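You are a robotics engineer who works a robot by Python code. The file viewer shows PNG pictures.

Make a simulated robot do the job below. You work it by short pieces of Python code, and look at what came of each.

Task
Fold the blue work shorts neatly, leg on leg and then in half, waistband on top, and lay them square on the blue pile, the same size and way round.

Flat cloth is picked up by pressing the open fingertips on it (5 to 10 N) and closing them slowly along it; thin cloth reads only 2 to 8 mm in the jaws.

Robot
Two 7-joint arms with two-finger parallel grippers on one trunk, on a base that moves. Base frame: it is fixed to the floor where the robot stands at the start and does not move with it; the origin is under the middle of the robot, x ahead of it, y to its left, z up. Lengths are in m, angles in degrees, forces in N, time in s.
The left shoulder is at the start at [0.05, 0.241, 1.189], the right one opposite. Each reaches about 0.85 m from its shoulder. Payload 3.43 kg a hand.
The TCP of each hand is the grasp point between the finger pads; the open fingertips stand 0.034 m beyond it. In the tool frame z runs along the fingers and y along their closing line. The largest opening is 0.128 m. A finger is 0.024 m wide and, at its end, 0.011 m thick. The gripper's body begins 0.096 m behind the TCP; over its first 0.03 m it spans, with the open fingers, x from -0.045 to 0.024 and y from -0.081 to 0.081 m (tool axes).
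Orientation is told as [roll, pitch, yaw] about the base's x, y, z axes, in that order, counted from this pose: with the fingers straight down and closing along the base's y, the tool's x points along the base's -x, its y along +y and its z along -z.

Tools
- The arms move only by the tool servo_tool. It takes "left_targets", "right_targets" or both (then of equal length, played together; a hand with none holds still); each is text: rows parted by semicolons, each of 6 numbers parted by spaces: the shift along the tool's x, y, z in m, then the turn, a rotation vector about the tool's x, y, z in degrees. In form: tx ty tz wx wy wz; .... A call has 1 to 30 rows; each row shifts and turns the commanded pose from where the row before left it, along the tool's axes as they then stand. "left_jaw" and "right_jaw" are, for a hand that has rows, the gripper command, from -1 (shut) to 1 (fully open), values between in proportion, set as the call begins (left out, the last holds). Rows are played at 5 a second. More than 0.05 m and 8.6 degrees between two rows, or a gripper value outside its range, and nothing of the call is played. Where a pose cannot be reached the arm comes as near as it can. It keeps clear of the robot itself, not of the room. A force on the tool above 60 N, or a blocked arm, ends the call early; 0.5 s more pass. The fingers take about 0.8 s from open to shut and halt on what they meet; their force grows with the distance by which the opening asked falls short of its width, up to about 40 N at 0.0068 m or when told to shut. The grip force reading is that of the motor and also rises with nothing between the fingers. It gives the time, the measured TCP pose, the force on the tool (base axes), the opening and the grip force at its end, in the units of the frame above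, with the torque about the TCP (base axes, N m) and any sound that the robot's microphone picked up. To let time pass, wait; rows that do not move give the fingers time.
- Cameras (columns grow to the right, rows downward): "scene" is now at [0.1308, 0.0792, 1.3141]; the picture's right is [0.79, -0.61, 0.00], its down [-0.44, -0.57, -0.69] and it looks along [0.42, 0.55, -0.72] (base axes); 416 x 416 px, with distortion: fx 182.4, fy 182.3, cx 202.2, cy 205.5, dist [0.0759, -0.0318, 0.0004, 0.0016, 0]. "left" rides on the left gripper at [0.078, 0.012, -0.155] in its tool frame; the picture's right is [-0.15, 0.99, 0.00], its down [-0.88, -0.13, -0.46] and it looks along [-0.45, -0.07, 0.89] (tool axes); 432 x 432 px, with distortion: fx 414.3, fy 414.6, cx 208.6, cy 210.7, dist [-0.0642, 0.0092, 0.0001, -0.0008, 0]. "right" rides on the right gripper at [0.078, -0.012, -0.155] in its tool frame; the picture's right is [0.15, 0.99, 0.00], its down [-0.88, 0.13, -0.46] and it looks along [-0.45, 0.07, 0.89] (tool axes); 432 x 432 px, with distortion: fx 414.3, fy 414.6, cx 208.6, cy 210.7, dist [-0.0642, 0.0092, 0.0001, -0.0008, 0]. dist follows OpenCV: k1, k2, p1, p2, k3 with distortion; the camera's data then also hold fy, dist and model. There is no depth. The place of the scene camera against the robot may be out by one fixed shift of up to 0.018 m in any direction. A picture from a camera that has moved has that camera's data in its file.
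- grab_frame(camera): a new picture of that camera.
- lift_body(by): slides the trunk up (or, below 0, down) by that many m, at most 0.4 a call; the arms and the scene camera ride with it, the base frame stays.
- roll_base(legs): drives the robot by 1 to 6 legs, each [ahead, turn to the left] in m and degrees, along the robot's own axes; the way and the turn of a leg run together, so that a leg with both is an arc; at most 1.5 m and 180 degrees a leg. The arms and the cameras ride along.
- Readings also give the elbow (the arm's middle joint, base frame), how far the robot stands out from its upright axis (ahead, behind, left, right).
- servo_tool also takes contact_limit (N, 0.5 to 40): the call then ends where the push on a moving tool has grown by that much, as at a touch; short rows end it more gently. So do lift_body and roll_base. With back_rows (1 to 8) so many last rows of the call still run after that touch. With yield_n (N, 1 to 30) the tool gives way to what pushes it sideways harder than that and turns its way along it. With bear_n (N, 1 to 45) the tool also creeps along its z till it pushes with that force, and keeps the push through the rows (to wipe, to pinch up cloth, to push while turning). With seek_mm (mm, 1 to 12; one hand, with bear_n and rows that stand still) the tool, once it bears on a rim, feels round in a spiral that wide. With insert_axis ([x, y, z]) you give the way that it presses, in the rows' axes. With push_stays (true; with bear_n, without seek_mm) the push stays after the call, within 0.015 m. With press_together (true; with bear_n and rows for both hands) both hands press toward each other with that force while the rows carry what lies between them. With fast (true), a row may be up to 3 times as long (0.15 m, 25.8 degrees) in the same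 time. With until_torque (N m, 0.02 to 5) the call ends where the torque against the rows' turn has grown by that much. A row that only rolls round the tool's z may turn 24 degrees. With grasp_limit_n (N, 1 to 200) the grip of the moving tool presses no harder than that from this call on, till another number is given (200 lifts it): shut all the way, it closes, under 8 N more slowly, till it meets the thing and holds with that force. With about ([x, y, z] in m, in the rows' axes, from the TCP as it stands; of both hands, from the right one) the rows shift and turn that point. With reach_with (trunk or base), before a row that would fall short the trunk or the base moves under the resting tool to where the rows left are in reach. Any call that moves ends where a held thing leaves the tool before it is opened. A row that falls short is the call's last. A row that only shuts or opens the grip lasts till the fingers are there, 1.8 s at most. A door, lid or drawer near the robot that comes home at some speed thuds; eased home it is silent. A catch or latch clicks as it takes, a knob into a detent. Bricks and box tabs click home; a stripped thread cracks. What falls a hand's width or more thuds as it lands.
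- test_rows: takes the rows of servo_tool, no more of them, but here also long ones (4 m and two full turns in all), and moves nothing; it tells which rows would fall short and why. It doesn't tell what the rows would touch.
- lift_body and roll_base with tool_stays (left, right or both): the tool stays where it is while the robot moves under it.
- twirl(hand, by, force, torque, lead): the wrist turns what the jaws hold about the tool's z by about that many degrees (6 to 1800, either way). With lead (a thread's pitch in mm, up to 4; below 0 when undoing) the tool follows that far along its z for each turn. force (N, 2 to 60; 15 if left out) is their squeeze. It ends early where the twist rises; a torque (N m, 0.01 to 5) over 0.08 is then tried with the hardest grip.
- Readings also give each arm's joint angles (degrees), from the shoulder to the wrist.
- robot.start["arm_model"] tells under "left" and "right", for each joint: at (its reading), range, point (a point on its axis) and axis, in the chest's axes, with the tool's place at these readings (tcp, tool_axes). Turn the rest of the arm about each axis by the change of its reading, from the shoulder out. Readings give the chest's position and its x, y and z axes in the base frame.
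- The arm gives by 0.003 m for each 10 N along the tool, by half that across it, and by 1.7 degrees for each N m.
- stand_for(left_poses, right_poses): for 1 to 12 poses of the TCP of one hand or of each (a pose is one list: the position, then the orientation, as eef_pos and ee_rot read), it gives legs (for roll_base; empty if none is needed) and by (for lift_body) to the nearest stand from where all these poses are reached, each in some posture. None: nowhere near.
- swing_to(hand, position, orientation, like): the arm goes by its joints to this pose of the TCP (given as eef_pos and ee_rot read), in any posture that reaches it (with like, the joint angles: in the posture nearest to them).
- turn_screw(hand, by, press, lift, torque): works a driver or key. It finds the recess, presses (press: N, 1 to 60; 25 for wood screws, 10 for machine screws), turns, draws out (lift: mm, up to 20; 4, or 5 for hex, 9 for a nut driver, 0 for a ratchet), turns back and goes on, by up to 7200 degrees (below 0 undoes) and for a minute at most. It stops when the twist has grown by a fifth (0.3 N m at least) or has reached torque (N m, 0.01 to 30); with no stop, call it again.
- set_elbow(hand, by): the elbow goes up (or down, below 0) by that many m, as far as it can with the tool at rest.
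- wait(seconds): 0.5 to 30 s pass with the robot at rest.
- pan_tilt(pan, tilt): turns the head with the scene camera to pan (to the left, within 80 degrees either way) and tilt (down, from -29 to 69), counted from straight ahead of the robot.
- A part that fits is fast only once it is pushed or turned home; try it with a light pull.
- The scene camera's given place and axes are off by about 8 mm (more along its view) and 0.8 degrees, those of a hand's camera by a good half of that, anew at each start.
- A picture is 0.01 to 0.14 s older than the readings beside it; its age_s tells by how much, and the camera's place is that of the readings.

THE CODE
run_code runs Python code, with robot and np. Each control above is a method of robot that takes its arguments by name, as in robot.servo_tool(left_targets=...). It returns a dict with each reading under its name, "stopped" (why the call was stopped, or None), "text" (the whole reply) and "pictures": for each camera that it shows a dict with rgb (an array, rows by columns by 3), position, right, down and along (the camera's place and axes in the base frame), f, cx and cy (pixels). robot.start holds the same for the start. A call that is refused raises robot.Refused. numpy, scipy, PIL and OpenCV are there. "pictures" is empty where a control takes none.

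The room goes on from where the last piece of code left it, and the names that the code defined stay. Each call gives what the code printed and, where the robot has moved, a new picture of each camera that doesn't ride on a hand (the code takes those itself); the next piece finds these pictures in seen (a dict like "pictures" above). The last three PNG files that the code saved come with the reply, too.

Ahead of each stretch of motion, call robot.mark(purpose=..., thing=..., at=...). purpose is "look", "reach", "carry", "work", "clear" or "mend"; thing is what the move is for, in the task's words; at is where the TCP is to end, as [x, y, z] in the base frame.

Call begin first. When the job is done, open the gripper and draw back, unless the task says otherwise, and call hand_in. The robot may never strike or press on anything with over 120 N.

Request:
begin()

```text
The code runs in /workdir/runs/start0.
time: 0.0
left_eef_pos: [0.3255, 0.4463, 1.0822]
left_ee_rot: [0.0, 0.0, 0.0]
left_wrist_force: [0.0, 0.0, 0.0]
left_ft_torque: [0.0, 0.0, 0.0]
left_finger_gap: 0.1279
left_grasp_force: 0.0
left_joint angles: [18.5, 104.0, -2.9, 113.7, 108.9, -98.9, 22.6]
left_elbow: [0.045, 0.542, 1.266]
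right_eef_pos: [0.3691, 0.0502, 1.1426]
right_ee_rot: [0.0, 0.0, 0.0]
right_wrist_force: [0.0, 0.0, 0.0]
right_ft_torque: [0.0, 0.0, 0.0]
right_finger_gap: 0.1279
right_grasp_force: 0.1
right_joint angles: [110.4, 3.2, -78.0, 86.5, 110.1, -103.6, 87.9]
right_elbow: [0.34, -0.239, 1.301]
trunk travel left (down, up): [-0.36, 0.041]
robot x, y, heading: [-0.003, 0.0015, 0.1]
stands out: [0.42, 0.28, 0.61, 0.3]
chest position: [0.0, 0.0, 1.1889]
chest axes: [[1.0, 0.0, 0.0], [0.0, 1.0, 0.0], [0.0, 0.0, 1.0]]
head pan, tilt: [52.5, 46.3]
at 0 s; pictures: scene
```

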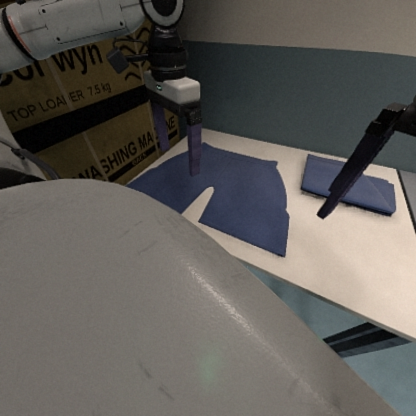

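```python
from PIL import Image
import json
def save(pic,name,scale=2):
    im=Image.fromarray(pic['rgb'])
    im=im.resize((im.width*scale,im.height*scale),Image.LANCZOS)
    im.save(name)
print(robot.start.keys())
for k,v in robot.start.items():
    if k not in('pictures','text'): print(k,v)
for c in ['scene','left','right']:
    r=robot.grab_frame(camera=c)
    p=r['pictures'][c]
    print(c,{k:v for k,v in p.items() if k!='rgb'})
    save(p,c+'0.png')
    globals()['P0_'+c]=p
```

```text
dict_keys(['stopped', 'text', 'time', 'left_eef_pos', 'left_ee_rot', 'left_wrist_force', 'left_ft_torque', 'left_finger_gap', 'left_grasp_force', 'left_joint angles', 'left_elbow', 'right_eef_pos', 'right_ee_rot', 'right_wrist_force', 'right_ft_torque', 'right_finger_gap', 'right_grasp_force', 'right_joint angles', 'right_elbow', 'trunk travel left (down, up)', 'robot x, y, heading', 'stands out', 'chest position', 'chest axes', 'head pan, tilt', 'pictures', 'arm_model'])
stopped None
time 0.0
left_eef_pos [0.3255, 0.4463, 1.0822]
left_ee_rot [0.0, 0.0, 0.0]
left_wrist_force [0.0, 0.0, 0.0]
left_ft_torque [0.0, 0.0, 0.0]
left_finger_gap 0.1279
left_grasp_force 0.0
left_joint angles [18.5, 104.0, -2.9, 113.7, 108.9, -98.9, 22.6]
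left_elbow [0.045, 0.542, 1.266]
right_eef_pos [0.3691, 0.0502, 1.1426]
right_ee_rot [0.0, 0.0, 0.0]
right_wrist_force [0.0, 0.0, 0.0]
right_ft_torque [0.0, 0.0, 0.0]
right_finger_gap 0.1279
right_grasp_force 0.1
right_joint angles [110.4, 3.2, -78.0, 86.5, 110.1, -103.6, 87.9]
right_elbow [0.34, -0.239, 1.301]
trunk travel left (down, up) [-0.36, 0.041]
robot x, y, heading [-0.003, 0.0015, 0.1]
stands out [0.42, 0.28, 0.61, 0.3]
chest position [0.0, 0.0, 1.1889]
chest axes [[1.0, 0.0, 0.0], [0.0, 1.0, 0.0], [0.0, 0.0, 1.0]]
head pan, tilt [52.5, 46.3]
arm_model {'left': {'at': [18.48, 104.04, -2.93, 113.72, 108.85, -98.86, 22.58], 'range': [[-66.0, 170.0], [-23.0, 147.0], [-147.0, 147.0], [2.0, 144.0], [-164.0, 164.0], [-115.0, 115.0], [-172.0, 172.0]], 'point': [[0.05, 0.1768, 0.0], [0.05, 0.2412, 0.0], [0.0428, 0.3314, 0.0214], [0.0454, 0.5421, 0.0767], [0.1394, 0.5236, 0.0979], [0.3255, 0.4463, 0.1293], [0.3255, 0.4463, 0.0743]], 'axis': [[0.0, -1.0, 0.0], [0.9484, 0.0, 0.317], [0.0769, -0.9701, -0.2301], [0.2586, 0.2422, -0.9351], [-0.9125, 0.3789, -0.1542], [-0.3835, -0.9235, 0.0003], [-0.0001, 0.0003, 1.0]], 'slides': [False, False, False, False, False, False, False], 'tcp': [0.3255, 0.4463, -0.1067], 'tool_axes': [[-1.0, -0.0004, -0.0001], [-0.0004, 1.0, -0.0003], [0.0001, -0.0003, -1.0]]}, 'right': {'at': [110.44, 3.21, -77.97, 86.5, 110.14, -103.61, 87.91], 'range': [[-66.0, 170.0], [-23.0, 147.0], [-147.0, 147.0], [2.0, 144.0], [-164.0, 164.0], [-115.0, 115.0], [-172.0, 172.0]], 'point': [[0.05, -0.1767, 0.0], [0.05, -0.2411, 0.0], [0.137, -0.2464, 0.0324], [0.3396, -0.239, 0.1124], [0.3617, -0.1481, 0.1417], [0.369, 0.0501, 0.1897], [0.3691, 0.0501, 0.1347]], 'axis': [[0.0, -1.0, 0.0], [0.3492, 0.0, -0.937], [0.9356, -0.0561, 0.3486], [-0.3525, -0.2081, 0.9124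], [0.0358, 0.9713, 0.2353], [0.9993, -0.0369, 0.0002], [0.0002, 0.0001, -1.0]], 'slides': [False, False, False, False, False, False, False], 'tcp': [0.3691, 0.0501, -0.0463], 'tool_axes': [[-1.0, 0.0005, -0.0002], [0.0005, 1.0, 0.0001], [0.0002, 0.0001, -1.0]]}}
scene {'position': array([0.1308, 0.0792, 1.3141]), 'right': array([ 0.793 , -0.6092,  0.    ]), 'down': array([-0.4408, -0.5737, -0.6903]), 'along': array([ 0.4206,  0.5474, -0.7235]), 'f': 182.4, 'cx': 202.2, 'cy': 205.5, 'fy': 182.3, 'dist': array([ 0.0759, -0.0318,  0.0004,  0.0016,  0.    ]), 'model': 'radial', 'age_s': 0.042}
left {'position': array([0.2478, 0.458 , 1.2381]), 'right': array([1.459e-01, 9.893e-01, 5.000e-04]), 'down': array([ 0.881 , -0.1301,  0.4549]), 'along': array([ 0.4501, -0.0659, -0.8906]), 'f': 414.3, 'cx': 208.6, 'cy': 210.7, 'fy': 414.6, 'dist': array([-0.0642,  0.0092,  0.0001, -0.0008,  0.    ]), 'model': 'radial', 'age_s': 0.036}
right {'position': array([0.292 , 0.0383, 1.2974]), 'right': array([-0.1461,  0.9893,  0.0011]), 'down': array([0.881 , 0.1295, 0.4551]), 'along': array([ 0.45  ,  0.0674, -0.8904]), 'f': 414.3, 'cx': 208.6, 'cy': 210.7, 'fy': 414.6, 'dist': array([-0.0642,  0.0092,  0.0001, -0.0008,  0.    ]), 'model': 'radial', 'age_s': 0.022}
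at 0 s; pictures: scene0.png, left0.png, right0.png
```

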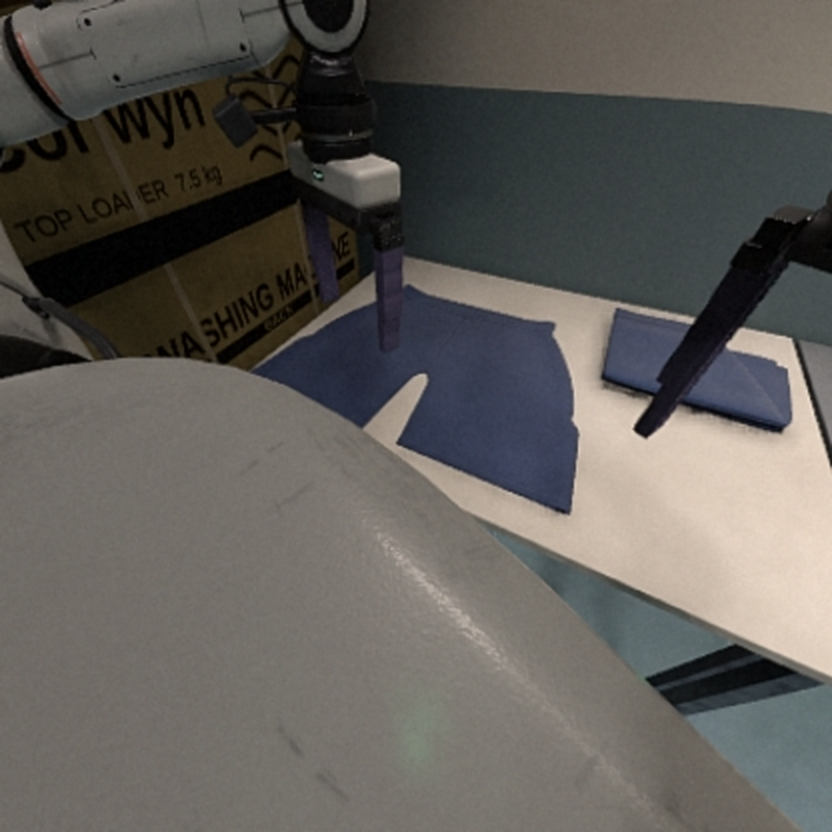

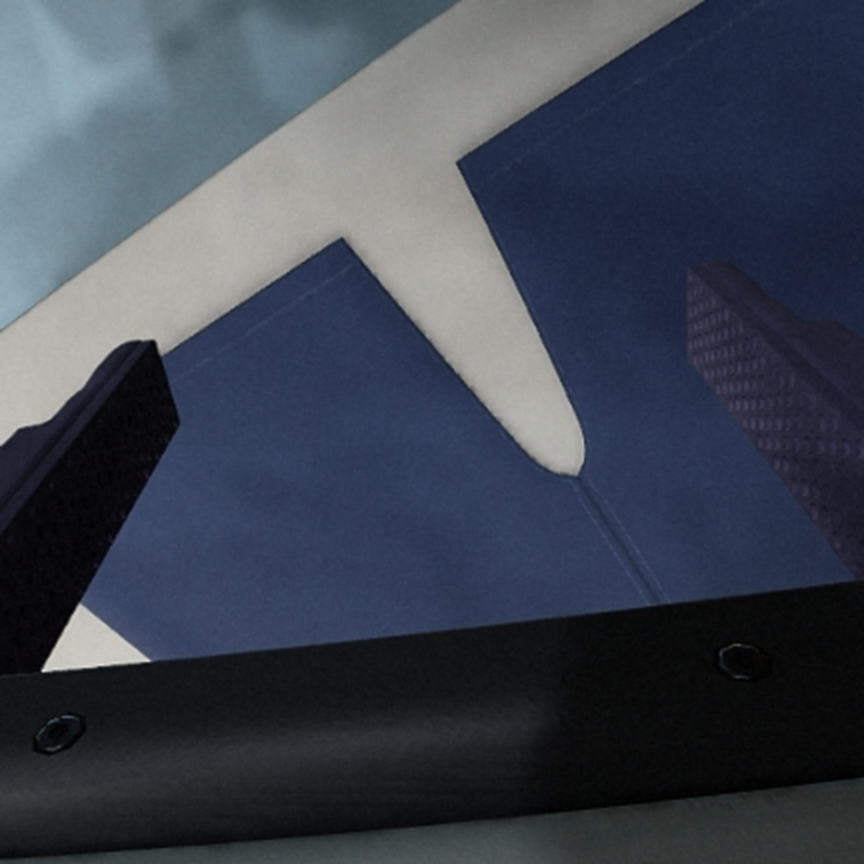

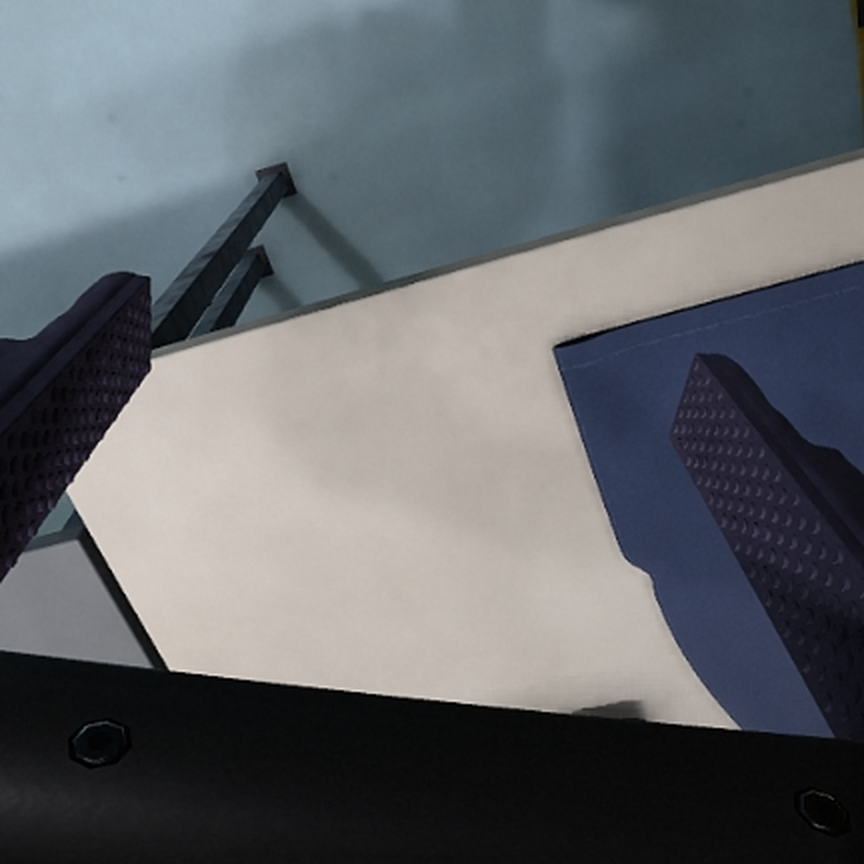

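```python
import cv2
def Kd(p):
    K=np.array([[p['f'],0,p['cx']],[0,p.get('fy',p['f']),p['cy']],[0,0,1.]])
    return K,np.array(p['dist'],float)
def Rc(p):
    R=np.array([p['right'],p['down'],p['along']],float).T
    U,S,Vt=np.linalg.svd(R); return U@Vt
def ray(p,u,v):
    K,d=Kd(p)
    x=cv2.undistortPointsIter(np.array([[[u,v]]],float),K,d,None,None,(cv2.TERM_CRITERIA_COUNT|cv2.TERM_CRITERIA_EPS,100,1e-9))[0,0]
    w=Rc(p)@np.array([x[0],x[1],1.]); return np.array(p['position'],float),w/np.linalg.norm(w)
def onz(p,u,v,z):
    o,w=ray(p,u,v); return o+w*(z-o[2])/w[2]
def proj(p,X):
    X=np.atleast_2d(np.array(X,float)); K,d=Kd(p)
    c=(X-np.array(p['position']))@Rc(p)
    x=c[:,0]/c[:,2];y=c[:,1]/c[:,2];r2=x*x+y*y
    f=1+d[0]*r2+d[1]*r2**2+d[4]*r2**3
    xd=x*f+2*d[2]*x*y+d[3]*(r2+2*x*x); yd=y*f+d[2]*(r2+2*y*y)+2*d[3]*x*y
    uv=np.stack([K[0,0]*xd+K[0,2],K[1,1]*yd+K[1,2]],1)
    uv[(c[:,2]<=0)|(r2>2.6)]=-1000
    return uv
def tri(obs):
    A=np.zeros((3,3));b=np.zeros(3);rs=[]
    for p,u,v in obs:
        o,w=ray(p,u,v);M=np.eye(3)-np.outer(w,w);A+=M;b+=M@o;rs.append((o,M))
    X=np.linalg.solve(A,b)
    return X,[round(float(np.linalg.norm(M@(X-o))),4) for o,M in rs]
h=lambda a,s=2:(a+0.5)/s-0.5
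print(tri([(P0_scene,h(570),h(513)),(P0_right,h(555),h(347))]))
print(tri([(P0_scene,h(398),h(443)),(P0_left,h(343),h(238))]))
print(tri([(P0_scene,h(424),h(373)),(P0_left,h(577),h(476))]))
print(tri([(P0_scene,h(578),h(430)),(P0_right,h(625),h(558))]))
def topview(p,z,x0,x1,y0,y1,res=0.00125,grid=0.1,gain=1.0):
    # up = +x, left=+y
    xs=np.arange(x1,x0,-res);ys=np.arange(y1,y0,-res)
    Y,X=np.meshgrid(ys,xs)
    uv=proj(p,np.stack([X.ravel(),Y.ravel(),np.full(X.size,z)],1)).astype(np.float32)
    im=cv2.remap(p['rgb'],uv[:,0].reshape(X.shape),uv[:,1].reshape(X.shape),cv2.INTER_CUBIC)
    im=np.clip(im*gain,0,255).astype(np.uint8).copy()
    if grid:
        for gx in np.arange(np.ceil(x0/grid)*grid,x1,grid):
            r=int(round((x1-gx)/res));cv2.line(im,(0,r),(im.shape[1],r),(0,200,0),1);cv2.putText(im,'%.2f'%gx,(2,r-2),0,0.4,(255,255,0))
        for gy in np.arange(np.ceil(y0/grid)*grid,y1,grid):
            c=int(round((y1-gy)/res));cv2.line(im,(c,0),(c,im.shape[0]),(0,200,0),1);cv2.putText(im,'%.2f'%gy,(c+2,12),0,0.4,(255,255,0))
    return im
```

```text
(array([0.45220383, 0.1395293 , 0.86513941]), [0.0009, 0.0009])
(array([0.35642624, 0.4024403 , 0.81823168]), [0.0068, 0.0068])
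(array([0.51091043, 0.51384696, 0.82210101]), [0.0035, 0.0035])
(array([0.59317254, 0.22042936, 0.8580825 ]), [0.0, 0.0])
at 0 s; pictures: none, as the robot has not moved
```

```python
z=0.83
Image.fromarray(topview(P0_scene,z,0.0,1.3,-0.4,1.2,res=0.0016,gain=1.3)).save('t1.png')
a=topview(P0_left,z,0.0,1.3,-0.4,1.2,res=0.0016);b=topview(P0_right,z,0.0,1.3,-0.4,1.2,res=0.0016)
Image.fromarray(np.maximum(a,b)).save('t2.png')
im=Image.fromarray(P0_scene['rgb']).crop((270,130,416,240)).resize((146*7,110*7),Image.BICUBIC);im.point(lambda v:min(255,int(v*1.5))).save('c.png')
```

```text
at 0 s; pictures: t1.png, t2.png, c.png
```

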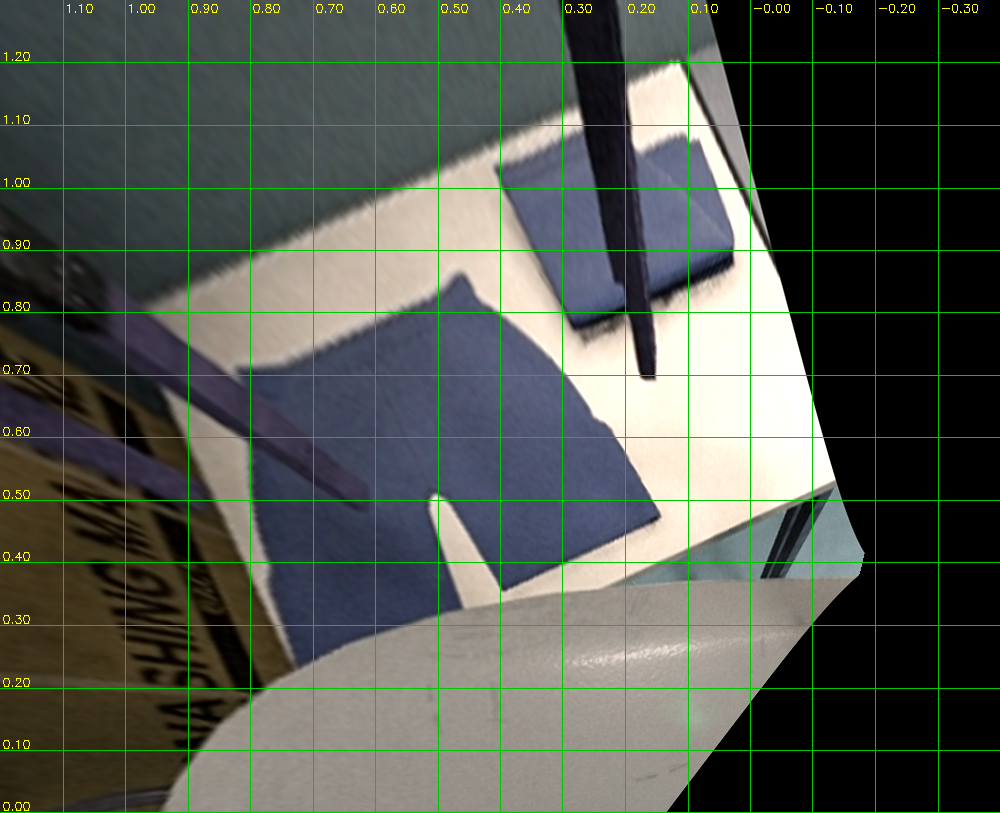

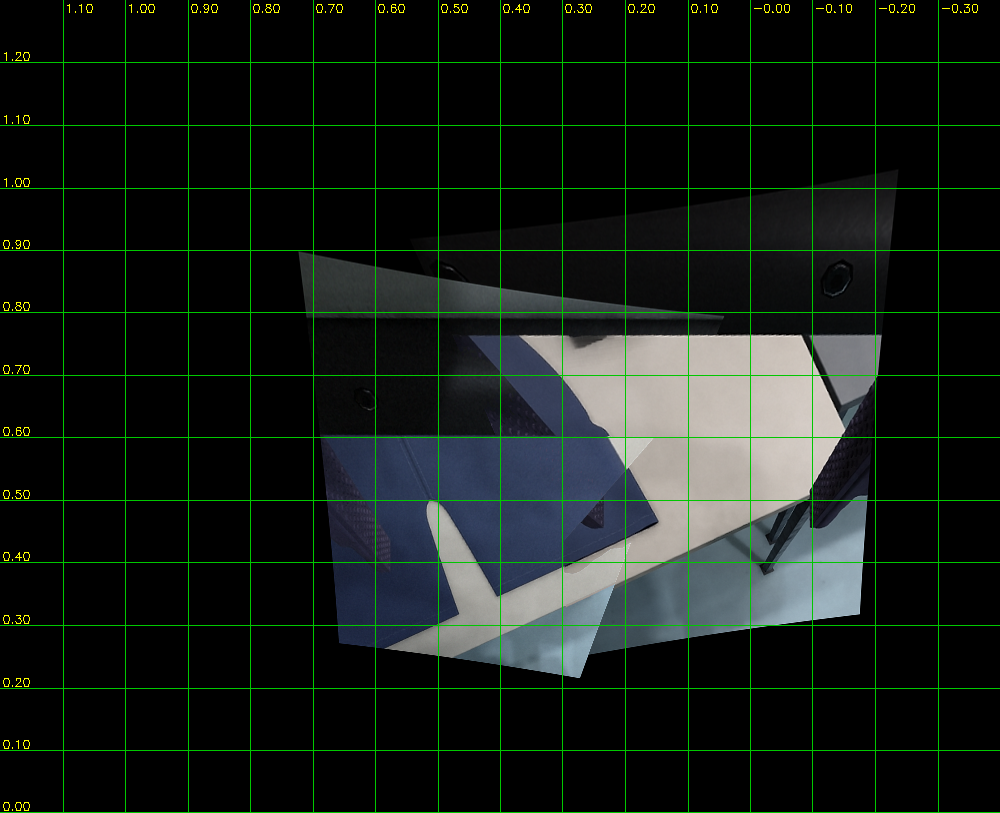

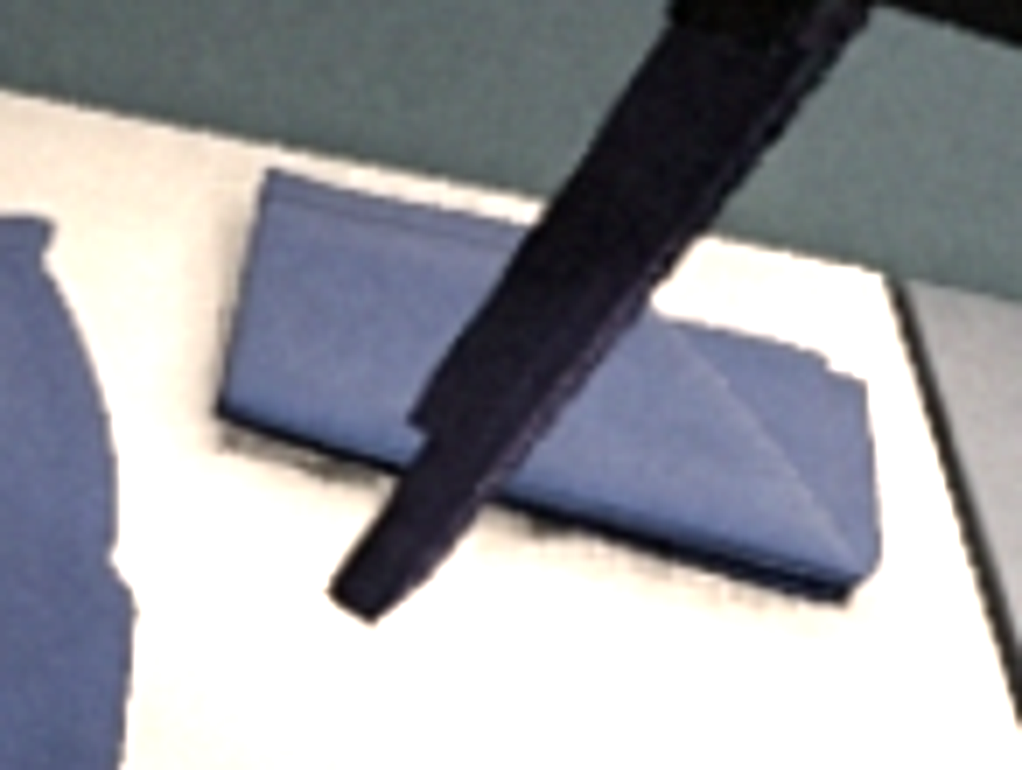

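```python
from scipy.spatial.transform import Rotation as Rot
from scipy.optimize import least_squares
AM=robot.start['arm_model']
R0=np.diag([-1.,1,-1])
def rpy2R(rpy): return Rot.from_euler('xyz',rpy,degrees=True).as_matrix()@R0
def R2rpy(R): return Rot.from_matrix(R@R0.T).as_euler('xyz',degrees=True)
def rod(a,t):
    K=np.array([[0,-a[2],a[1]],[a[2],0,-a[0]],[-a[1],a[0],0]]);return np.eye(3)+np.sin(t)*K+(1-np.cos(t))*K@K
def fk(hand,q):
    m=AM[hand];R=np.eye(3);t=np.zeros(3);pts=[]
    for i in range(7):
        a=np.array(m['axis'][i]);a=a/np.linalg.norm(a);p=np.array(m['point'][i])
        pts.append(R@p+t)
        Ri=rod(a,np.radians(q[i]-m['at'][i]));t=t+R@(p-Ri@p);R=R@Ri
    return R@np.array(m['tcp'])+t,R@np.array(m['tool_axes']).T,np.array(pts)
for hd in['left','right']:
    p,R,pts=fk(hd,AM[hd]['at']);print(hd,p,R2rpy(R),np.linalg.norm(pts[3]-pts[1]),np.linalg.norm(pts[5]-pts[3]),np.linalg.norm(p-pts[5]))
    d=[np.linalg.norm(fk(hd,[0,0,0,e,0,0,0])[2][5]-pts[1]) for e in (2,10,20,30,45,60,90,120,144)];print(np.round(d,3))
    print(np.round(fk(hd,[0,0,0,2,0,0,0])[2],3))
# probe own body
def rows_to(p0,R0_,p1,R1,n=1):
    d=R0_.T@(np.array(p1)-p0);w=Rot.from_matrix(R0_.T@R1).as_rotvec(degrees=True)
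    return ' '.join('%.4f'%v for v in list(d)+list(w))
pr=np.array(robot.start['right_eef_pos'])
r=robot.test_rows(right_targets=rows_to(pr,R0,[0.35,-0.0,0.86],R0)+';'+';'.join(['0.02 0 0 0 0 0']*14))
print(r['text'])
```

```text
left [ 0.3255  0.4463 -0.1067] [-0.01718988 -0.00572614  0.02291917] 0.3105557276882847 0.300666609386543 0.236
[0.611 0.611 0.608 0.6   0.579 0.548 0.46  0.34  0.227]
[[ 0.05   0.177  0.   ]
 [ 0.05   0.241  0.   ]
 [ 0.05   0.241 -0.093]
 [ 0.07   0.241 -0.31 ]
 [ 0.053  0.241 -0.407]
 [ 0.06   0.241 -0.61 ]
 [ 0.062  0.241 -0.665]]
right [ 0.3691  0.0501 -0.0463] [ 0.00573244 -0.01145772 -0.02864846] 0.3106546796685992 0.3006966245237881 0.23600002118643973
[0.611 0.611 0.608 0.6   0.579 0.548 0.46  0.34  0.227]
[[ 0.05  -0.177  0.   ]
 [ 0.05  -0.241  0.   ]
 [ 0.05  -0.241 -0.093]
 [ 0.07  -0.241 -0.31 ]
 [ 0.053 -0.241 -0.407]
 [ 0.06  -0.241 -0.611]
 [ 0.062 -0.241 -0.666]]
right hand would fall short: row 7, 8, 9, 10, 11, 12, 13, 14, 15 (row 7: the arm would meet the robot's body; short by 0.009 m and 0.0 degrees; no clear posture reaches the last pose from here; it does with the base -0.2 m ahead and 0.0 to the left; with reach_with the robot looks for a place from which the rows are in reach)
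at 0 s; pictures: scene
```

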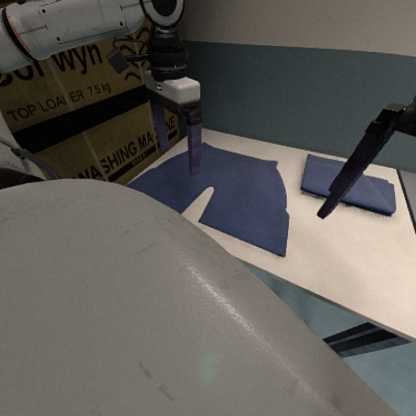

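```python
import re
for z,pitch in [(1.0,70),(0.9,70),(0.83,60),(0.78,60),(0.72,50),(0.65,40),(0.55,30)]:
    R1=rpy2R([0,pitch,0])
    d=R1.T@np.array([-0.02,0,0])
    rows=rows_to(pr,R0,[0.34,-0.05,z],R1)+';'+';'.join(['%.4f %.4f %.4f 0 0 0'%tuple(d)]*16)
    r=robot.test_rows(right_targets=rows)
    print(z,pitch,R1[:,2].round(2),r['text'][:230])
c,s=np.cos(np.radians(24)),np.sin(np.radians(24))
T=lambda n,t,z:[n*c-t*s,n*s+t*c,z]
print(robot.stand_for(left_poses=[T(0.96,0.44,0.87)+[0,-25,24],T(0.96,0.06,0.87)+[0,-25,24]],right_poses=[T(0.51,0.54,0.87)+[0,0,24],T(0.51,-0.04,0.87)+[0,0,24]]))
```

```text
1.0 70 [-0.94  0.   -0.34] right hand would fall short: row 10, 11, 12, 13, 14, 15, 16, 17 (row 10: the arm would meet the robot's body; short by 0.014 m and 0.0 degrees; no clear posture reaches the last pose from here; it does with the base -0.2 m ahead a
0.9 70 [-0.94  0.   -0.34] right hand would fall short: row 12, 13, 14, 15, 16, 17 (row 12: the arm would meet the robot's body; short by 0.022 m and 0.0 degrees; no clear posture reaches the last pose from here; it does with the base -0.2 m ahead and 0.0 t
0.83 60 [-0.87  0.   -0.5 ] right hand would fall short: row 12, 13, 14, 15, 16, 17 (row 12: the arm would meet the robot's body; short by 0.022 m and 0.0 degrees; no clear posture reaches the last pose from here; it does with the base -0.2 m ahead and 0.0 t
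0.78 60 [-0.87  0.   -0.5 ] right hand would fall short: row 12, 13, 14, 15, 16, 17 (row 12: the arm would meet the robot's body; short by 0.022 m and 0.0 degrees; no clear posture reaches the last pose from here; it does with the base -0.2 m ahead and 0.0 t
0.72 50 [-0.77  0.   -0.64] right hand would fall short: row 12, 13, 14, 15, 16, 17 (row 12: the arm would meet the robot's body; short by 0.021 m and 0.0 degrees; no clear posture reaches the last pose from here; it does with the base -0.2 m ahead and 0.0 t
0.65 40 [-0.64  0.   -0.77] right hand would fall short: row 10, 11, 12, 13, 14, 15, 16, 17 (row 10: the arm would meet the robot's body; short by 0.019 m and 0.0 degrees; no clear posture reaches the last pose from here; it does with the base -0.2 m ahead a
0.55 30 [-0.5   0.   -0.87] right hand would fall short: row 1, 8, 9, 10, 11, 12, 13, 14, 15, 16, 17 (row 1: the arm is stretched; short by 0.019 m and 1.0 degrees; no clear posture reaches the last pose from here; it does with the base -0.2 m ahead and 0.0 
{'stopped': None, 'text': 'legs: None\nby: None', 'legs': None, 'by': None, 'pictures': {}}
at 0 s; pictures: scene
```

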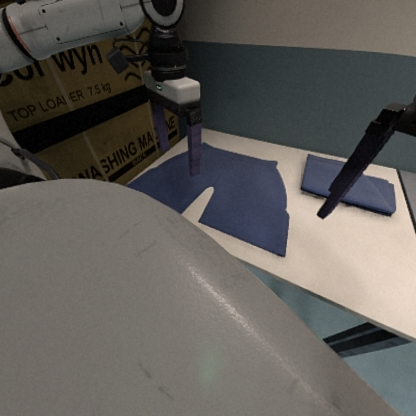

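```python
TH=np.radians(24)
def nt(X,th=None):
    th=TH if th is None else th
    X=np.array(X);return np.array([X[0]*np.cos(th)+X[1]*np.sin(th),-X[0]*np.sin(th)+X[1]*np.cos(th),X[2]])
for nm,u,v in [('foot1',277,180),('foot2',255,262),('yel',852,2),('yel2',862,130)]:
    print(nm,nt(onz(P0_right,h(u),h(v),0)).round(3))
for nm,p,u,v in [('edgeR',P0_right,160,355),('edgeR',P0_right,860,158),('edgeL',P0_left,0,328),('edgeL',P0_left,460,0),('edgeS',P0_scene,480,520),('edgeS',P0_scene,830,678),('leftS',P0_scene,252,370),('leftS',P0_scene,372,275),('farS',P0_scene,410,257),('farS',P0_scene,793,338)]:
    print(nm,nt(onz(p,h(u),h(v),0.83)).round(3))
im=Image.fromarray(P0_right['rgb']).crop((380,0,432,100)).resize((52*8,100*8),Image.BICUBIC);im.point(lambda v:min(255,int(v*1.8))).save('c.png')
im=Image.fromarray(P0_scene['rgb']).crop((0,0,220,220)).resize((220*4,220*4),Image.BICUBIC);im.point(lambda v:min(255,int(255*(v/255)**0.6))).save('c2.png')
```

```text
foot1 [ 0.46  -0.357  0.   ]
foot2 [ 0.573 -0.435  0.   ]
yel [0.437 0.523 0.   ]
yel2 [0.623 0.527 0.   ]
edgeR [ 0.426 -0.287  0.83 ]
edgeR [0.42  0.134 0.83 ]
edgeL [0.423 0.049 0.83 ]
edgeL [0.421 0.335 0.83 ]
edgeS [0.422 0.044 0.83 ]
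edgeS [ 0.429 -0.34   0.83 ]
leftS [0.512 0.568 0.83 ]
leftS [0.98  0.574 0.83 ]
farS [1.132 0.533 0.83 ]
farS [ 1.146 -0.387  0.83 ]
at 0 s; pictures: c.png, c2.png
```

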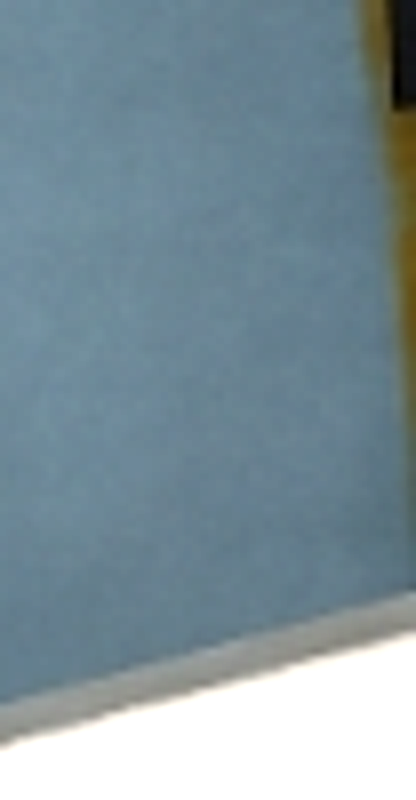

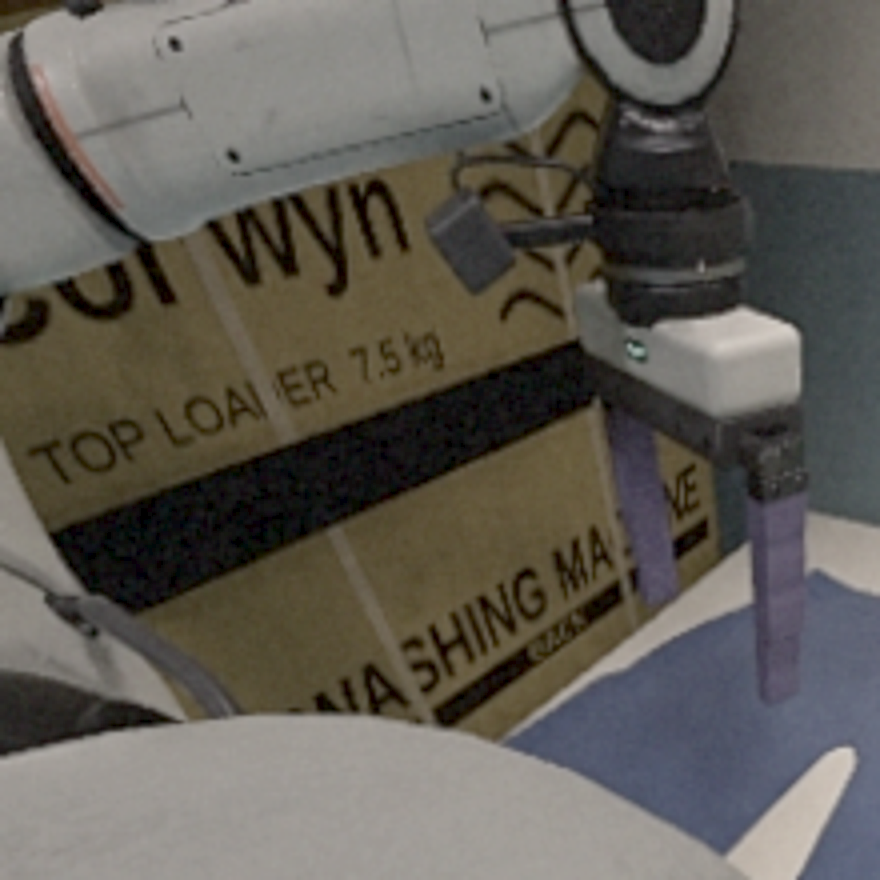

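```python
TH=np.radians(24.5)
def Rz(d): return Rot.from_euler('z',d,degrees=True).as_matrix()
def Rx(d): return Rot.from_euler('x',d,degrees=True).as_matrix()
def Ry(d): return Rot.from_euler('y',d,degrees=True).as_matrix()
RT=Rz(24.5)
def ori(az,tilt,spin=0):
    "table frame: fingers lean toward azimuth az (0=+n, 90=+t) by tilt; camera underneath; spin about tool z"
    return Rz(az)@Ry(-tilt)@R0@Rz(spin)
def tcp_from_tip(tip,R): return np.array(tip)-0.034*R[:,2]
def rowstr(p0,Ra,p1,Rb):
    d=Ra.T@(np.array(p1)-np.array(p0));w=Rot.from_matrix(Ra.T@Rb).as_rotvec(degrees=True)
    return ' '.join('%.5f'%v for v in d)+' '+' '.join('%.3f'%v for v in w)
def rows_from(start,poses):
    out=[];p,R=start
    for p1,R1 in poses:
        out.append(rowstr(p,R,p1,R1));p,R=p1,R1
    return ';'.join(out)
def cur(r,hd): return np.array(r[hd+'_eef_pos']),rpy2R(r[hd+'_ee_rot'])
def emu(stand,pose,dz=0):
    n0,t0,hdg=stand;p,R=pose
    return Rz(-hdg)@(np.array(p)-[n0,t0,dz]),Rz(-hdg)@R
def P(tip,R): return (tcp_from_tip(tip,R),R)
st=robot.start
def test(stand,L,Rr,dz=0):
    r=robot.test_rows(left_targets=rows_from(cur(st,'left'),[emu(stand,p,dz) for p in L]),right_targets=rows_from(cur(st,'right'),[emu(stand,p,dz) for p in Rr]))
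    return r['text']
for stand in [(0.27,0.07,22),(0.27,0.07,28),(0.27,0.1,20),(0.27,0.12,15),(0.27,0.2,0),(0.27,0.18,5)]:
    RL=ori(10,35);RR=ori(90,45)
    L=[P([0.93,0.43,1.0],RL),P([0.96,0.43,0.9],RL),P([0.965,0.43,0.83],RL),P([0.965,0.34,0.92],RL),P([0.965,0.25,0.99],RL),P([0.965,0.16,0.92],ori(-10,40)),P([0.965,0.07,0.84],ori(-10,40))]
    Rr=[P([0.52,0.25,0.92],RR),P([0.52,0.5,0.88],RR),P([0.52,0.54,0.83],RR),P([0.52,0.4,0.97],RR),P([0.52,0.25,1.09],RR),P([0.52,0.1,0.97],RR),P([0.52,-0.04,0.84],RR)]
    print(stand,test(stand,L,Rr))
```

```text
(0.27, 0.07, 22) left hand would fall short: row 1, 2, 3, 4, 5, 6, 7 (row 1: joint 1, 2 at its end (1 is at the shoulder); short by 0.135 m and 9.0 degrees; no clear posture reaches the last pose from here; with reach_with the robot looks for a place from which the rows are in reach)
right hand would fall short: row 3, 6, 7 (row 3: the arm would meet the robot's body; short by 0.009 m and 0.0 degrees; no clear posture reaches the last pose from here; it does with the base -0.1 m ahead and 0.0 to the left; it does with the tool turned by [4.0, 10.0, 11.0] degrees about the base axes; with reach_with the robot looks for a place from which the rows are in reach)
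(0.27, 0.07, 28) left hand would fall short: row 1, 2, 3, 4, 5, 6, 7 (row 1: joint 1, 2 at its end (1 is at the shoulder); short by 0.195 m and 13.0 degrees; no clear posture reaches the last pose from here; with reach_with the robot looks for a place from which the rows are in reach)
right hand would fall short: row 1, 5, 6, 7 (row 1: joint 4 at its end (1 is at the shoulder); short by 0.03 m and 10.0 degrees; no clear posture reaches the last pose from here; it does with the base -0.1 m ahead and 0.0 to the left; it does with the tool turned by [5.0, 9.0, 11.0] degrees about the base axes; with reach_with the robot looks for a place from which the rows are in reach)
(0.27, 0.1, 20) left hand would fall short: row 1, 2, 3, 4, 5, 6, 7 (row 1: joint 1, 2 at its end (1 is at the shoulder); short by 0.128 m and 9.0 degrees; no clear posture reaches the last pose from here; with reach_with the robot looks for a place from which the rows are in reach)
right hand would fall short: row 1, 6, 7 (row 1: joint 4 at its end (1 is at the shoulder); short by 0.025 m and 9.0 degrees; another posture of the arm reaches the last pose; with reach_with the robot looks for a place from which the rows are in reach)
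(0.27, 0.12, 15) left hand would fall short: row 1, 2, 3, 4, 5, 6, 7 (row 1: joint 1, 2 at its end (1 is at the shoulder); short by 0.086 m and 6.0 degrees; no clear posture reaches the last pose from here; it does with the base 0.2 m ahead and 0.0 to the left; with reach_with the robot looks for a place from which the rows are in reach)
right hand would fall short: row 6, 7 (row 6: joint 4 at its end (1 is at the shoulder); short by 0.187 m and 0.0 degrees; another posture of the arm reaches the last pose; with reach_with the robot looks for a place from which the rows are in reach)
(0.27, 0.2, 0) left hand would fall short: row 2, 3, 4, 5, 6, 7 (row 2: joint 1, 2 at its end (1 is at the shoulder); short by 0.079 m and 0.0 degrees; no clear posture reaches the last pose from here; it does with the base 0.1 m ahead and 0.0 to the left; it does with the tool turned by [-20.0, -18.0, -14.0] degrees about the base axes; with reach_with the robot looks for a place from which the rows are in reach)
right hand would fall short: row 6, 7 (row 6: joint 4 at its end (1 is at the shoulder); short by 0.161 m and 0.0 degrees; another posture of the arm reaches the last pose; with reach_with the robot looks for a place from which the rows are in reach)
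(0.27, 0.18, 5) left hand would fall short: row 1, 2, 3, 4, 5, 6, 7 (row 1: joint 1, 2 at its end (1 is at the shoulder); short by 0.022 m and 1.0 degrees; no clear posture reaches the last pose from here; it does with the base 0.1 m ahead and 0.0 to the left; it does with the tool turned by [-21.0, -16.0, -14.0] degrees about the base axes; with reach_with the robot looks for a place from which the rows are in reach)
right hand would fall short: row 6, 7 (row 6: joint 4 at its end (1 is at the shoulder); short by 0.181 m and 0.0 degrees; another posture of the arm reaches the last pose; with reach_with the robot looks for a place from which the rows are in reach)
at 0 s; pictures: scene
```

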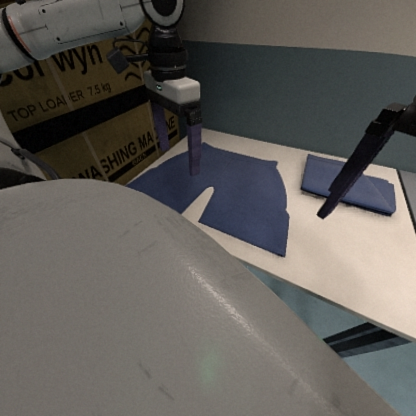

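```python
CH=1.1889
def ik(hand,pose,q0,wreg=1e-3,qref=None,elb=None):
    p,R=pose;p=np.array(p)-[0,0,CH];rg=np.array(AM[hand]['range']);q0=np.clip(q0,rg[:,0]+1.01,rg[:,1]-1.01)
    qref=q0 if qref is None else np.array(qref)
    def f(q):
        a,B,pts=fk(hand,q)
        e=[(a-p)*10,Rot.from_matrix(B.T@R).as_rotvec()*3,np.radians(q-qref)*wreg]
        if elb is not None: e.append(elb(pts))
        return np.concatenate(e)
    s=least_squares(f,q0,bounds=(rg[:,0]+1,rg[:,1]-1),max_nfev=60)
    a,B,pts=fk(hand,s.x)
    return s.x,np.linalg.norm(a-p),np.degrees(np.linalg.norm(Rot.from_matrix(B.T@R).as_rotvec())),pts+[0,0,CH]
def show(hand,stand,poses,q,dz=0):
    for ps in poses:
        q,ep,er,pts=ik(hand,emu(stand,ps,dz),np.array(q,float),wreg=0.01)
        e=Rz(stand[2])@pts[3]+[stand[0],stand[1],dz]
        print(' ',hand,np.round(ps[0],2),'q',np.round(q).astype(int),'err %.3f %.1f'%(ep,er),'elbow(nt)',e.round(2),'wrist(rob)',pts[5].round(2))
    return q
for (n0,t0) in [(0.26,0.07),(0.26,0.11)]:
    print(n0,t0)
    RL=ori(10,35);RR=ori(90,45)
    ql=show('left',(n0,t0,22),[P([0.965,0.43,0.9],RL),P([0.965,0.43,0.83],RL),P([0.965,0.34,0.92],RL),P([0.965,0.28,0.96],ori(0,40))],[85,10,-60,40,90,-60,0])
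    ql=show('left',(n0,t0,-12),[P([0.965,0.28,0.96],ori(0,40)),P([0.965,0.16,0.92],ori(0,40)),P([0.965,0.07,0.84],ori(0,40))],ql)
    qr=show('right',(n0,t0,22),[P([0.52,0.25,0.92],RR),P([0.52,0.5,0.88],RR),P([0.52,0.54,0.83],RR),P([0.52,0.42,0.95],RR),P([0.52,0.3,1.02],RR)],st['right_joint angles'])
    qr=show('right',(n0,t0,-12),[P([0.52,0.3,1.02],RR),P([0.52,0.1,0.97],RR),P([0.52,-0.04,0.84],RR)],qr)
```

```text
0.26 0.07
  left [0.95 0.43 0.93] q [ 81  -3 -79  21  68 -52  15] err 0.000 0.0 elbow(nt) [0.51 0.39 1.15] wrist(rob) [0.64 0.1  1.12]
  left [0.95 0.43 0.86] q [ 76  -9 -78   8  70 -43   7] err 0.006 0.6 elbow(nt) [0.52 0.36 1.12] wrist(rob) [0.63 0.1  1.05]
  left [0.95 0.34 0.95] q [ 83  -7 -83  31  62 -57  31] err 0.000 0.0 elbow(nt) [0.52 0.37 1.15] wrist(rob) [0.6  0.02 1.14]
  left [0.94 0.28 0.99] q [ 84  -3 -83  46  61 -56  32] err 0.000 0.0 elbow(nt) [0.51 0.4  1.16] wrist(rob) [ 0.57 -0.    1.17]
  left [0.94 0.28 0.99] q [ 80  57 -81  97  52 -68  58] err 0.000 0.0 elbow(nt) [0.59 0.5  1.16] wrist(rob) [0.48 0.32 1.17]
  left [0.94 0.16 0.95] q [ 78  39 -84  91  43 -72  70] err 0.000 0.0 elbow(nt) [0.64 0.42 1.14] wrist(rob) [0.5  0.2  1.13]
  left [0.94 0.07 0.87] q [ 72  22 -87  75  35 -68  77] err 0.000 0.0 elbow(nt) [0.65 0.33 1.1 ] wrist(rob) [0.52 0.11 1.05]
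  right [0.52 0.23 0.94] q [ 76  34 -98 141  38 -56  50] err 0.000 0.0 elbow(nt) [ 0.7  -0.18  1.12] wrist(rob) [ 0.24 -0.11  1.11]
  right [0.52 0.48 0.9 ] q [ 73  -9 -96  85  47 -47  39] err 0.000 0.0 elbow(nt) [0.64 0.04 1.1 ] wrist(rob) [0.33 0.12 1.07]
  right [0.52 0.52 0.85] q [ 68 -17 -99  68  48 -40  33] err 0.000 0.0 elbow(nt) [0.61 0.07 1.08] wrist(rob) [0.35 0.16 1.02]
  right [0.52 0.4  0.97] q [ 80   4 -90 109  50 -57  45] err 0.000 0.0 elbow(nt) [ 0.68 -0.02  1.13] wrist(rob) [0.3  0.05 1.14]
  right [0.52 0.28 1.04] q [ 87  24 -82 134  60 -64  48] err 0.000 0.0 elbow(nt) [ 0.71 -0.12  1.17] wrist(rob) [ 0.26 -0.06  1.21]
  right [0.52 0.28 1.04] q [ 84  -7 -82 109  76 -56  16] err 0.000 0.0 elbow(nt) [ 0.57 -0.18  1.16] wrist(rob) [0.25 0.09 1.21]
  right [0.52 0.08 0.99] q [ 76  35 -83 134  85 -53  -5] err 0.000 0.0 elbow(nt) [ 0.48 -0.39  1.13] wrist(rob) [ 0.29 -0.1   1.16]
  right [ 0.52 -0.06  0.86] q [ 58  61 -88 127  96 -44 -52] err 0.000 0.0 elbow(nt) [ 0.34 -0.46  1.1 ] wrist(rob) [ 0.32 -0.24  1.03]
0.26 0.11
  left [0.95 0.43 0.93] q [ 81  -4 -81  27  64 -54  23] err 0.000 0.0 elbow(nt) [0.51 0.43 1.14] wrist(rob) [0.62 0.06 1.12]
  left [0.95 0.43 0.86] q [ 76 -13 -79   8  67 -43  13] err 0.002 0.2 elbow(nt) [0.52 0.38 1.12] wrist(rob) [0.62 0.07 1.05]
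  left [0.95 0.34 0.95] q [ 83 -11 -83  30  60 -58  34] err 0.000 0.0 elbow(nt) [0.52 0.39 1.15] wrist(rob) [ 0.59 -0.02  1.14]
  left [0.94 0.28 0.99] q [ 85  -8 -83  44  59 -57  36] err 0.000 0.0 elbow(nt) [0.52 0.41 1.16] wrist(rob) [ 0.56 -0.04  1.17]
  left [0.94 0.28 0.99] q [ 80  52 -81  96  50 -71  62] err 0.000 0.0 elbow(nt) [0.61 0.52 1.16] wrist(rob) [0.48 0.28 1.17]
  left [0.94 0.16 0.95] q [ 78  32 -84  87  42 -74  72] err 0.000 0.0 elbow(nt) [0.65 0.43 1.13] wrist(rob) [0.51 0.16 1.13]
  left [0.94 0.07 0.87] q [ 72  15 -88  68  35 -69  77] err 0.000 0.0 elbow(nt) [0.66 0.33 1.1 ] wrist(rob) [0.53 0.07 1.05]
  right [0.52 0.23 0.94] q [ 75  42 -98 143  41 -52  43] err 0.015 1.6 elbow(nt) [ 0.69 -0.19  1.12] wrist(rob) [ 0.24 -0.14  1.11]
  right [0.52 0.48 0.9 ] q [ 72  -2 -96  96  43 -50  42] err 0.000 0.0 elbow(nt) [0.66 0.04 1.09] wrist(rob) [0.32 0.09 1.07]
  right [0.52 0.52 0.85] q [ 67  -9 -99  81  42 -43  38] err 0.000 0.0 elbow(nt) [0.63 0.07 1.07] wrist(rob) [0.33 0.12 1.02]
  right [0.52 0.4  0.97] q [ 79  11 -90 118  48 -59  47] err 0.000 0.0 elbow(nt) [ 0.69 -0.02  1.13] wrist(rob) [0.29 0.01 1.14]
  right [0.52 0.28 1.04] q [ 86  31 -81 141  62 -64  48] err 0.000 0.0 elbow(nt) [ 0.71 -0.12  1.17] wrist(rob) [ 0.24 -0.1   1.21]
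  right [0.52 0.28 1.04] q [ 84   1 -82 116  78 -56  15] err 0.000 0.0 elbow(nt) [ 0.56 -0.18  1.16] wrist(rob) [0.25 0.05 1.21]
  right [0.52 0.08 0.99] q [ 74  44 -80 136  91 -53 -14] err 0.000 0.0 elbow(nt) [ 0.44 -0.38  1.13] wrist(rob) [ 0.3  -0.14  1.16]
  right [ 0.52 -0.06  0.86] q [ 55  67 -85 124 104 -47 -63] err 0.000 0.0 elbow(nt) [ 0.31 -0.43  1.11] wrist(rob) [ 0.33 -0.28  1.03]
at 0 s; pictures: none, as the robot has not moved
```

```python
qL0=np.array(st['left_joint angles'])
for tip,tilt,az in [([0.68,0.19,1.05],22,0)]:
  for ez in (1.27,1.32,1.36):
    R=ori(az,tilt);ps=P(tip,R)
    q,ep,er,pts=ik('left',ps,np.array([95,30,-95,60,80,-60,20.]),wreg=0.01,elb=lambda pts:[(pts[3][2]+CH-ez)*2])
    print(ez,q.round(0),ep,er,pts[3].round(2),ps[0],R2rpy(R))
    for s_ in np.linspace(0,1,7):
        a,B,pt=fk('left',qL0+(q-qL0)*s_);print('   ',(a+[0,0,CH]).round(2),B[:,2].round(2),'elb',(pt[3]+[0,0,CH]).round(2))
# probe trunk width at table height
pl=np.array(st['left_eef_pos'])
for az in (-150,-120):
    R1=ori(az,60);dirv=Rz(az)@[1,0,0]
    p1=-dirv*0.30+[0,0,0.83]
    d=R1.T@(dirv*0.015)
    rows=rowstr(pl,R0,[0.3,0.3,0.9],R0)+';'+rowstr([0.3,0.3,0.9],R0,p1,R1)+';'+';'.join(['%.4f %.4f %.4f 0 0 0'%tuple(d)]*16)
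    print(az,robot.test_rows(left_targets=rows)['text'][:220])
for az in (150,120):
    R1=ori(az,60,180);dirv=Rz(az)@[1,0,0]
    p1=-dirv*0.30+[0,0,0.83]
    d=R1.T@(dirv*0.015)
    rows=rowstr(pr,R0,[0.3,-0.2,0.9],R0)+';'+rowstr([0.3,-0.2,0.9],R0,p1,R1)+';'+';'.join(['%.4f %.4f %.4f 0 0 0'%tuple(d)]*16)
    print(az,robot.test_rows(right_targets=rows)['text'][:220])
```

```text
1.27 [ 107.   25. -100.   62.   92.  -77.   38.] 1.1732091429728611e-06 0.0002435711000815501 [0.33 0.35 1.27] [0.66726338 0.19       1.08152425] [  0. -22.   0.]
    [0.33 0.45 1.08] [ 0. -0. -1.] elb [0.05 0.54 1.27]
    [0.37 0.44 1.04] [ 0.08 -0.23 -0.97] elb [0.07 0.55 1.2 ]
    [0.43 0.4  1.  ] [ 0.11 -0.38 -0.92] elb [0.12 0.54 1.15]
    [0.5  0.34 0.98] [ 0.11 -0.44 -0.89] elb [0.19 0.51 1.13]
    [0.56 0.27 0.99] [ 0.12 -0.39 -0.91] elb [0.26 0.47 1.15]
    [0.61 0.22 1.02] [ 0.19 -0.23 -0.95] elb [0.31 0.42 1.2 ]
    [0.67 0.19 1.08] [ 0.37 -0.   -0.93] elb [0.33 0.35 1.27]
1.32 [ 118.   21. -124.   62.  111.  -66.   35.] 4.617961580505748e-06 0.0006367916314244048 [0.32 0.33 1.32] [0.66726338 0.19       1.08152425] [  0. -22.   0.]
    [0.33 0.45 1.08] [ 0. -0. -1.] elb [0.05 0.54 1.27]
    [0.37 0.42 1.03] [ 0.06 -0.3  -0.95] elb [0.07 0.55 1.19]
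    [0.43 0.36 0.99] [ 0.06 -0.49 -0.87] elb [0.13 0.54 1.15]
    [0.49 0.28 0.97] [ 0.02 -0.55 -0.83] elb [0.2  0.51 1.14]
    [0.54 0.21 0.98] [ 0.02 -0.48 -0.88] elb [0.27 0.46 1.17]
    [0.6  0.18 1.  ] [ 0.13 -0.28 -0.95] elb [0.31 0.4  1.24]
    [0.67 0.19 1.08] [ 0.37  0.   -0.93] elb [0.32 0.33 1.32]
1.36 [ 127.   12. -146.   62.  135.  -56.   28.] 2.634014131963867e-05 0.0032202500326962333 [0.3  0.3  1.36] [0.66726338 0.19       1.08152425] [  0. -22.   0.]
    [0.33 0.45 1.08] [ 0. -0. -1.] elb [0.05 0.54 1.27]
    [0.37 0.4  1.02] [ 0.02 -0.39 -0.92] elb [0.07 0.55 1.19]
    [0.42 0.31 0.98] [-0.02 -0.62 -0.79] elb [0.14 0.53 1.14]
    [0.47 0.21 0.97] [-0.11 -0.67 -0.74] elb [0.22 0.49 1.14]
    [0.51 0.14 0.96] [-0.12 -0.57 -0.82] elb [0.29 0.44 1.19]
    [0.58 0.14 0.98] [ 0.03 -0.33 -0.94] elb [0.32 0.37 1.27]
    [0.67 0.19 1.08] [ 0.37  0.   -0.93] elb [0.3  0.3  1.36]
-150 left hand would fall short: row 9, 10, 11, 12, 13, 14, 15, 16, 17, 18 (row 9: the arm would meet the robot's body; short by 0.007 m and 0.0 degrees; no clear posture reaches the last pose from here; it does with the base
-120 left hand would fall short: row 9, 10, 11, 12, 13, 14, 15, 16, 17, 18 (row 9: the arm would meet the robot's body; short by 0.008 m and 0.0 degrees; no clear posture reaches the last pose from here; it does with the base
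150 right hand would fall short: row 9, 10, 11, 12, 13, 14, 15, 16, 17, 18 (row 9: the arm would meet the robot's body; short by 0.007 m and 0.0 degrees; no clear posture reaches the last pose from here; it does with the bas
120 right hand would fall short: row 9, 10, 11, 12, 13, 14, 15, 16, 17, 18 (row 9: the arm would meet the robot's body; short by 0.008 m and 0.0 degrees; no clear posture reaches the last pose from here; it does with the bas
at 0 s; pictures: scene
```

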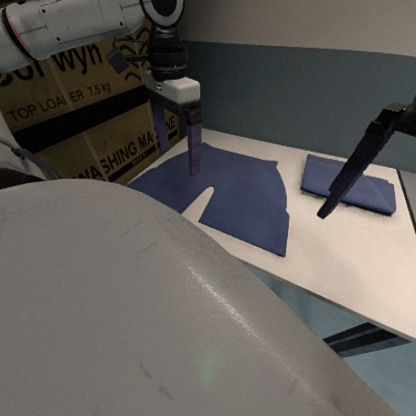

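```python
def probe(hand,az,tilt,spin,p1,step=0.02,n=16):
    R1=ori(az,tilt,spin);dirv=Rz(az)@[1,0,0];d=R1.T@(dirv*step)
    p0=np.array(st[hand+'_eef_pos']);mid=[0.33,-0.2 if hand=='right' else 0.3,0.9]
    rows=rowstr(p0,R0,mid,R0)+';'+rowstr(mid,R0,p1,R1)+';'+';'.join(['%.4f %.4f %.4f 0 0 0'%tuple(d)]*n)
    t=robot.test_rows(**{hand+'_targets':rows})['text']
    m=re.search(r'\(row (\d+): (.*?); short by ([\d.]+)',t)
    if not m: return t
    k=int(m.group(1));pos=np.array(p1)+dirv*(step*(k-2)-float(m.group(3)))
    return k,m.group(2),(pos+0.034*R1[:,2]).round(3)
for y in (-0.05,-0.12,-0.18,-0.22,-0.26,-0.3):
    print(y,probe('right',180,45,180,[0.28,y,0.83]))
for x in (0.0,0.1,0.14,0.18,0.22):
    print(x,probe('right',90,45,0,[x,-0.36,0.83]))
```

```text
-0.05 (10, "the arm would meet the robot's body", array([ 0.115, -0.05 ,  0.806]))
-0.12 (10, "the arm would meet the robot's body", array([ 0.115, -0.12 ,  0.806]))
-0.18 (10, "the arm would meet the robot's body", array([ 0.115, -0.18 ,  0.806]))
-0.22 (10, "the arm would meet the robot's body", array([ 0.115, -0.22 ,  0.806]))
-0.26 (17, 'joint 4 at its end (1 is at the shoulder)', array([-0.025, -0.26 ,  0.806]))
-0.3 (17, 'joint 4 at its end (1 is at the shoulder)', array([-0.038, -0.3  ,  0.806]))
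0.0 (2, 'joint 4 at its end (1 is at the shoulder)', array([-0.   , -0.659,  0.806]))
0.1 (2, 'joint 4 at its end (1 is at the shoulder)', array([ 0.1  , -0.572,  0.806]))
0.14 (2, 'joint 4 at its end (1 is at the shoulder)', array([ 0.14 , -0.537,  0.806]))
0.18 (10, "the arm would meet the robot's body", array([ 0.18 , -0.185,  0.806]))
0.22 every row is in reach
at 0 s; pictures: scene
```

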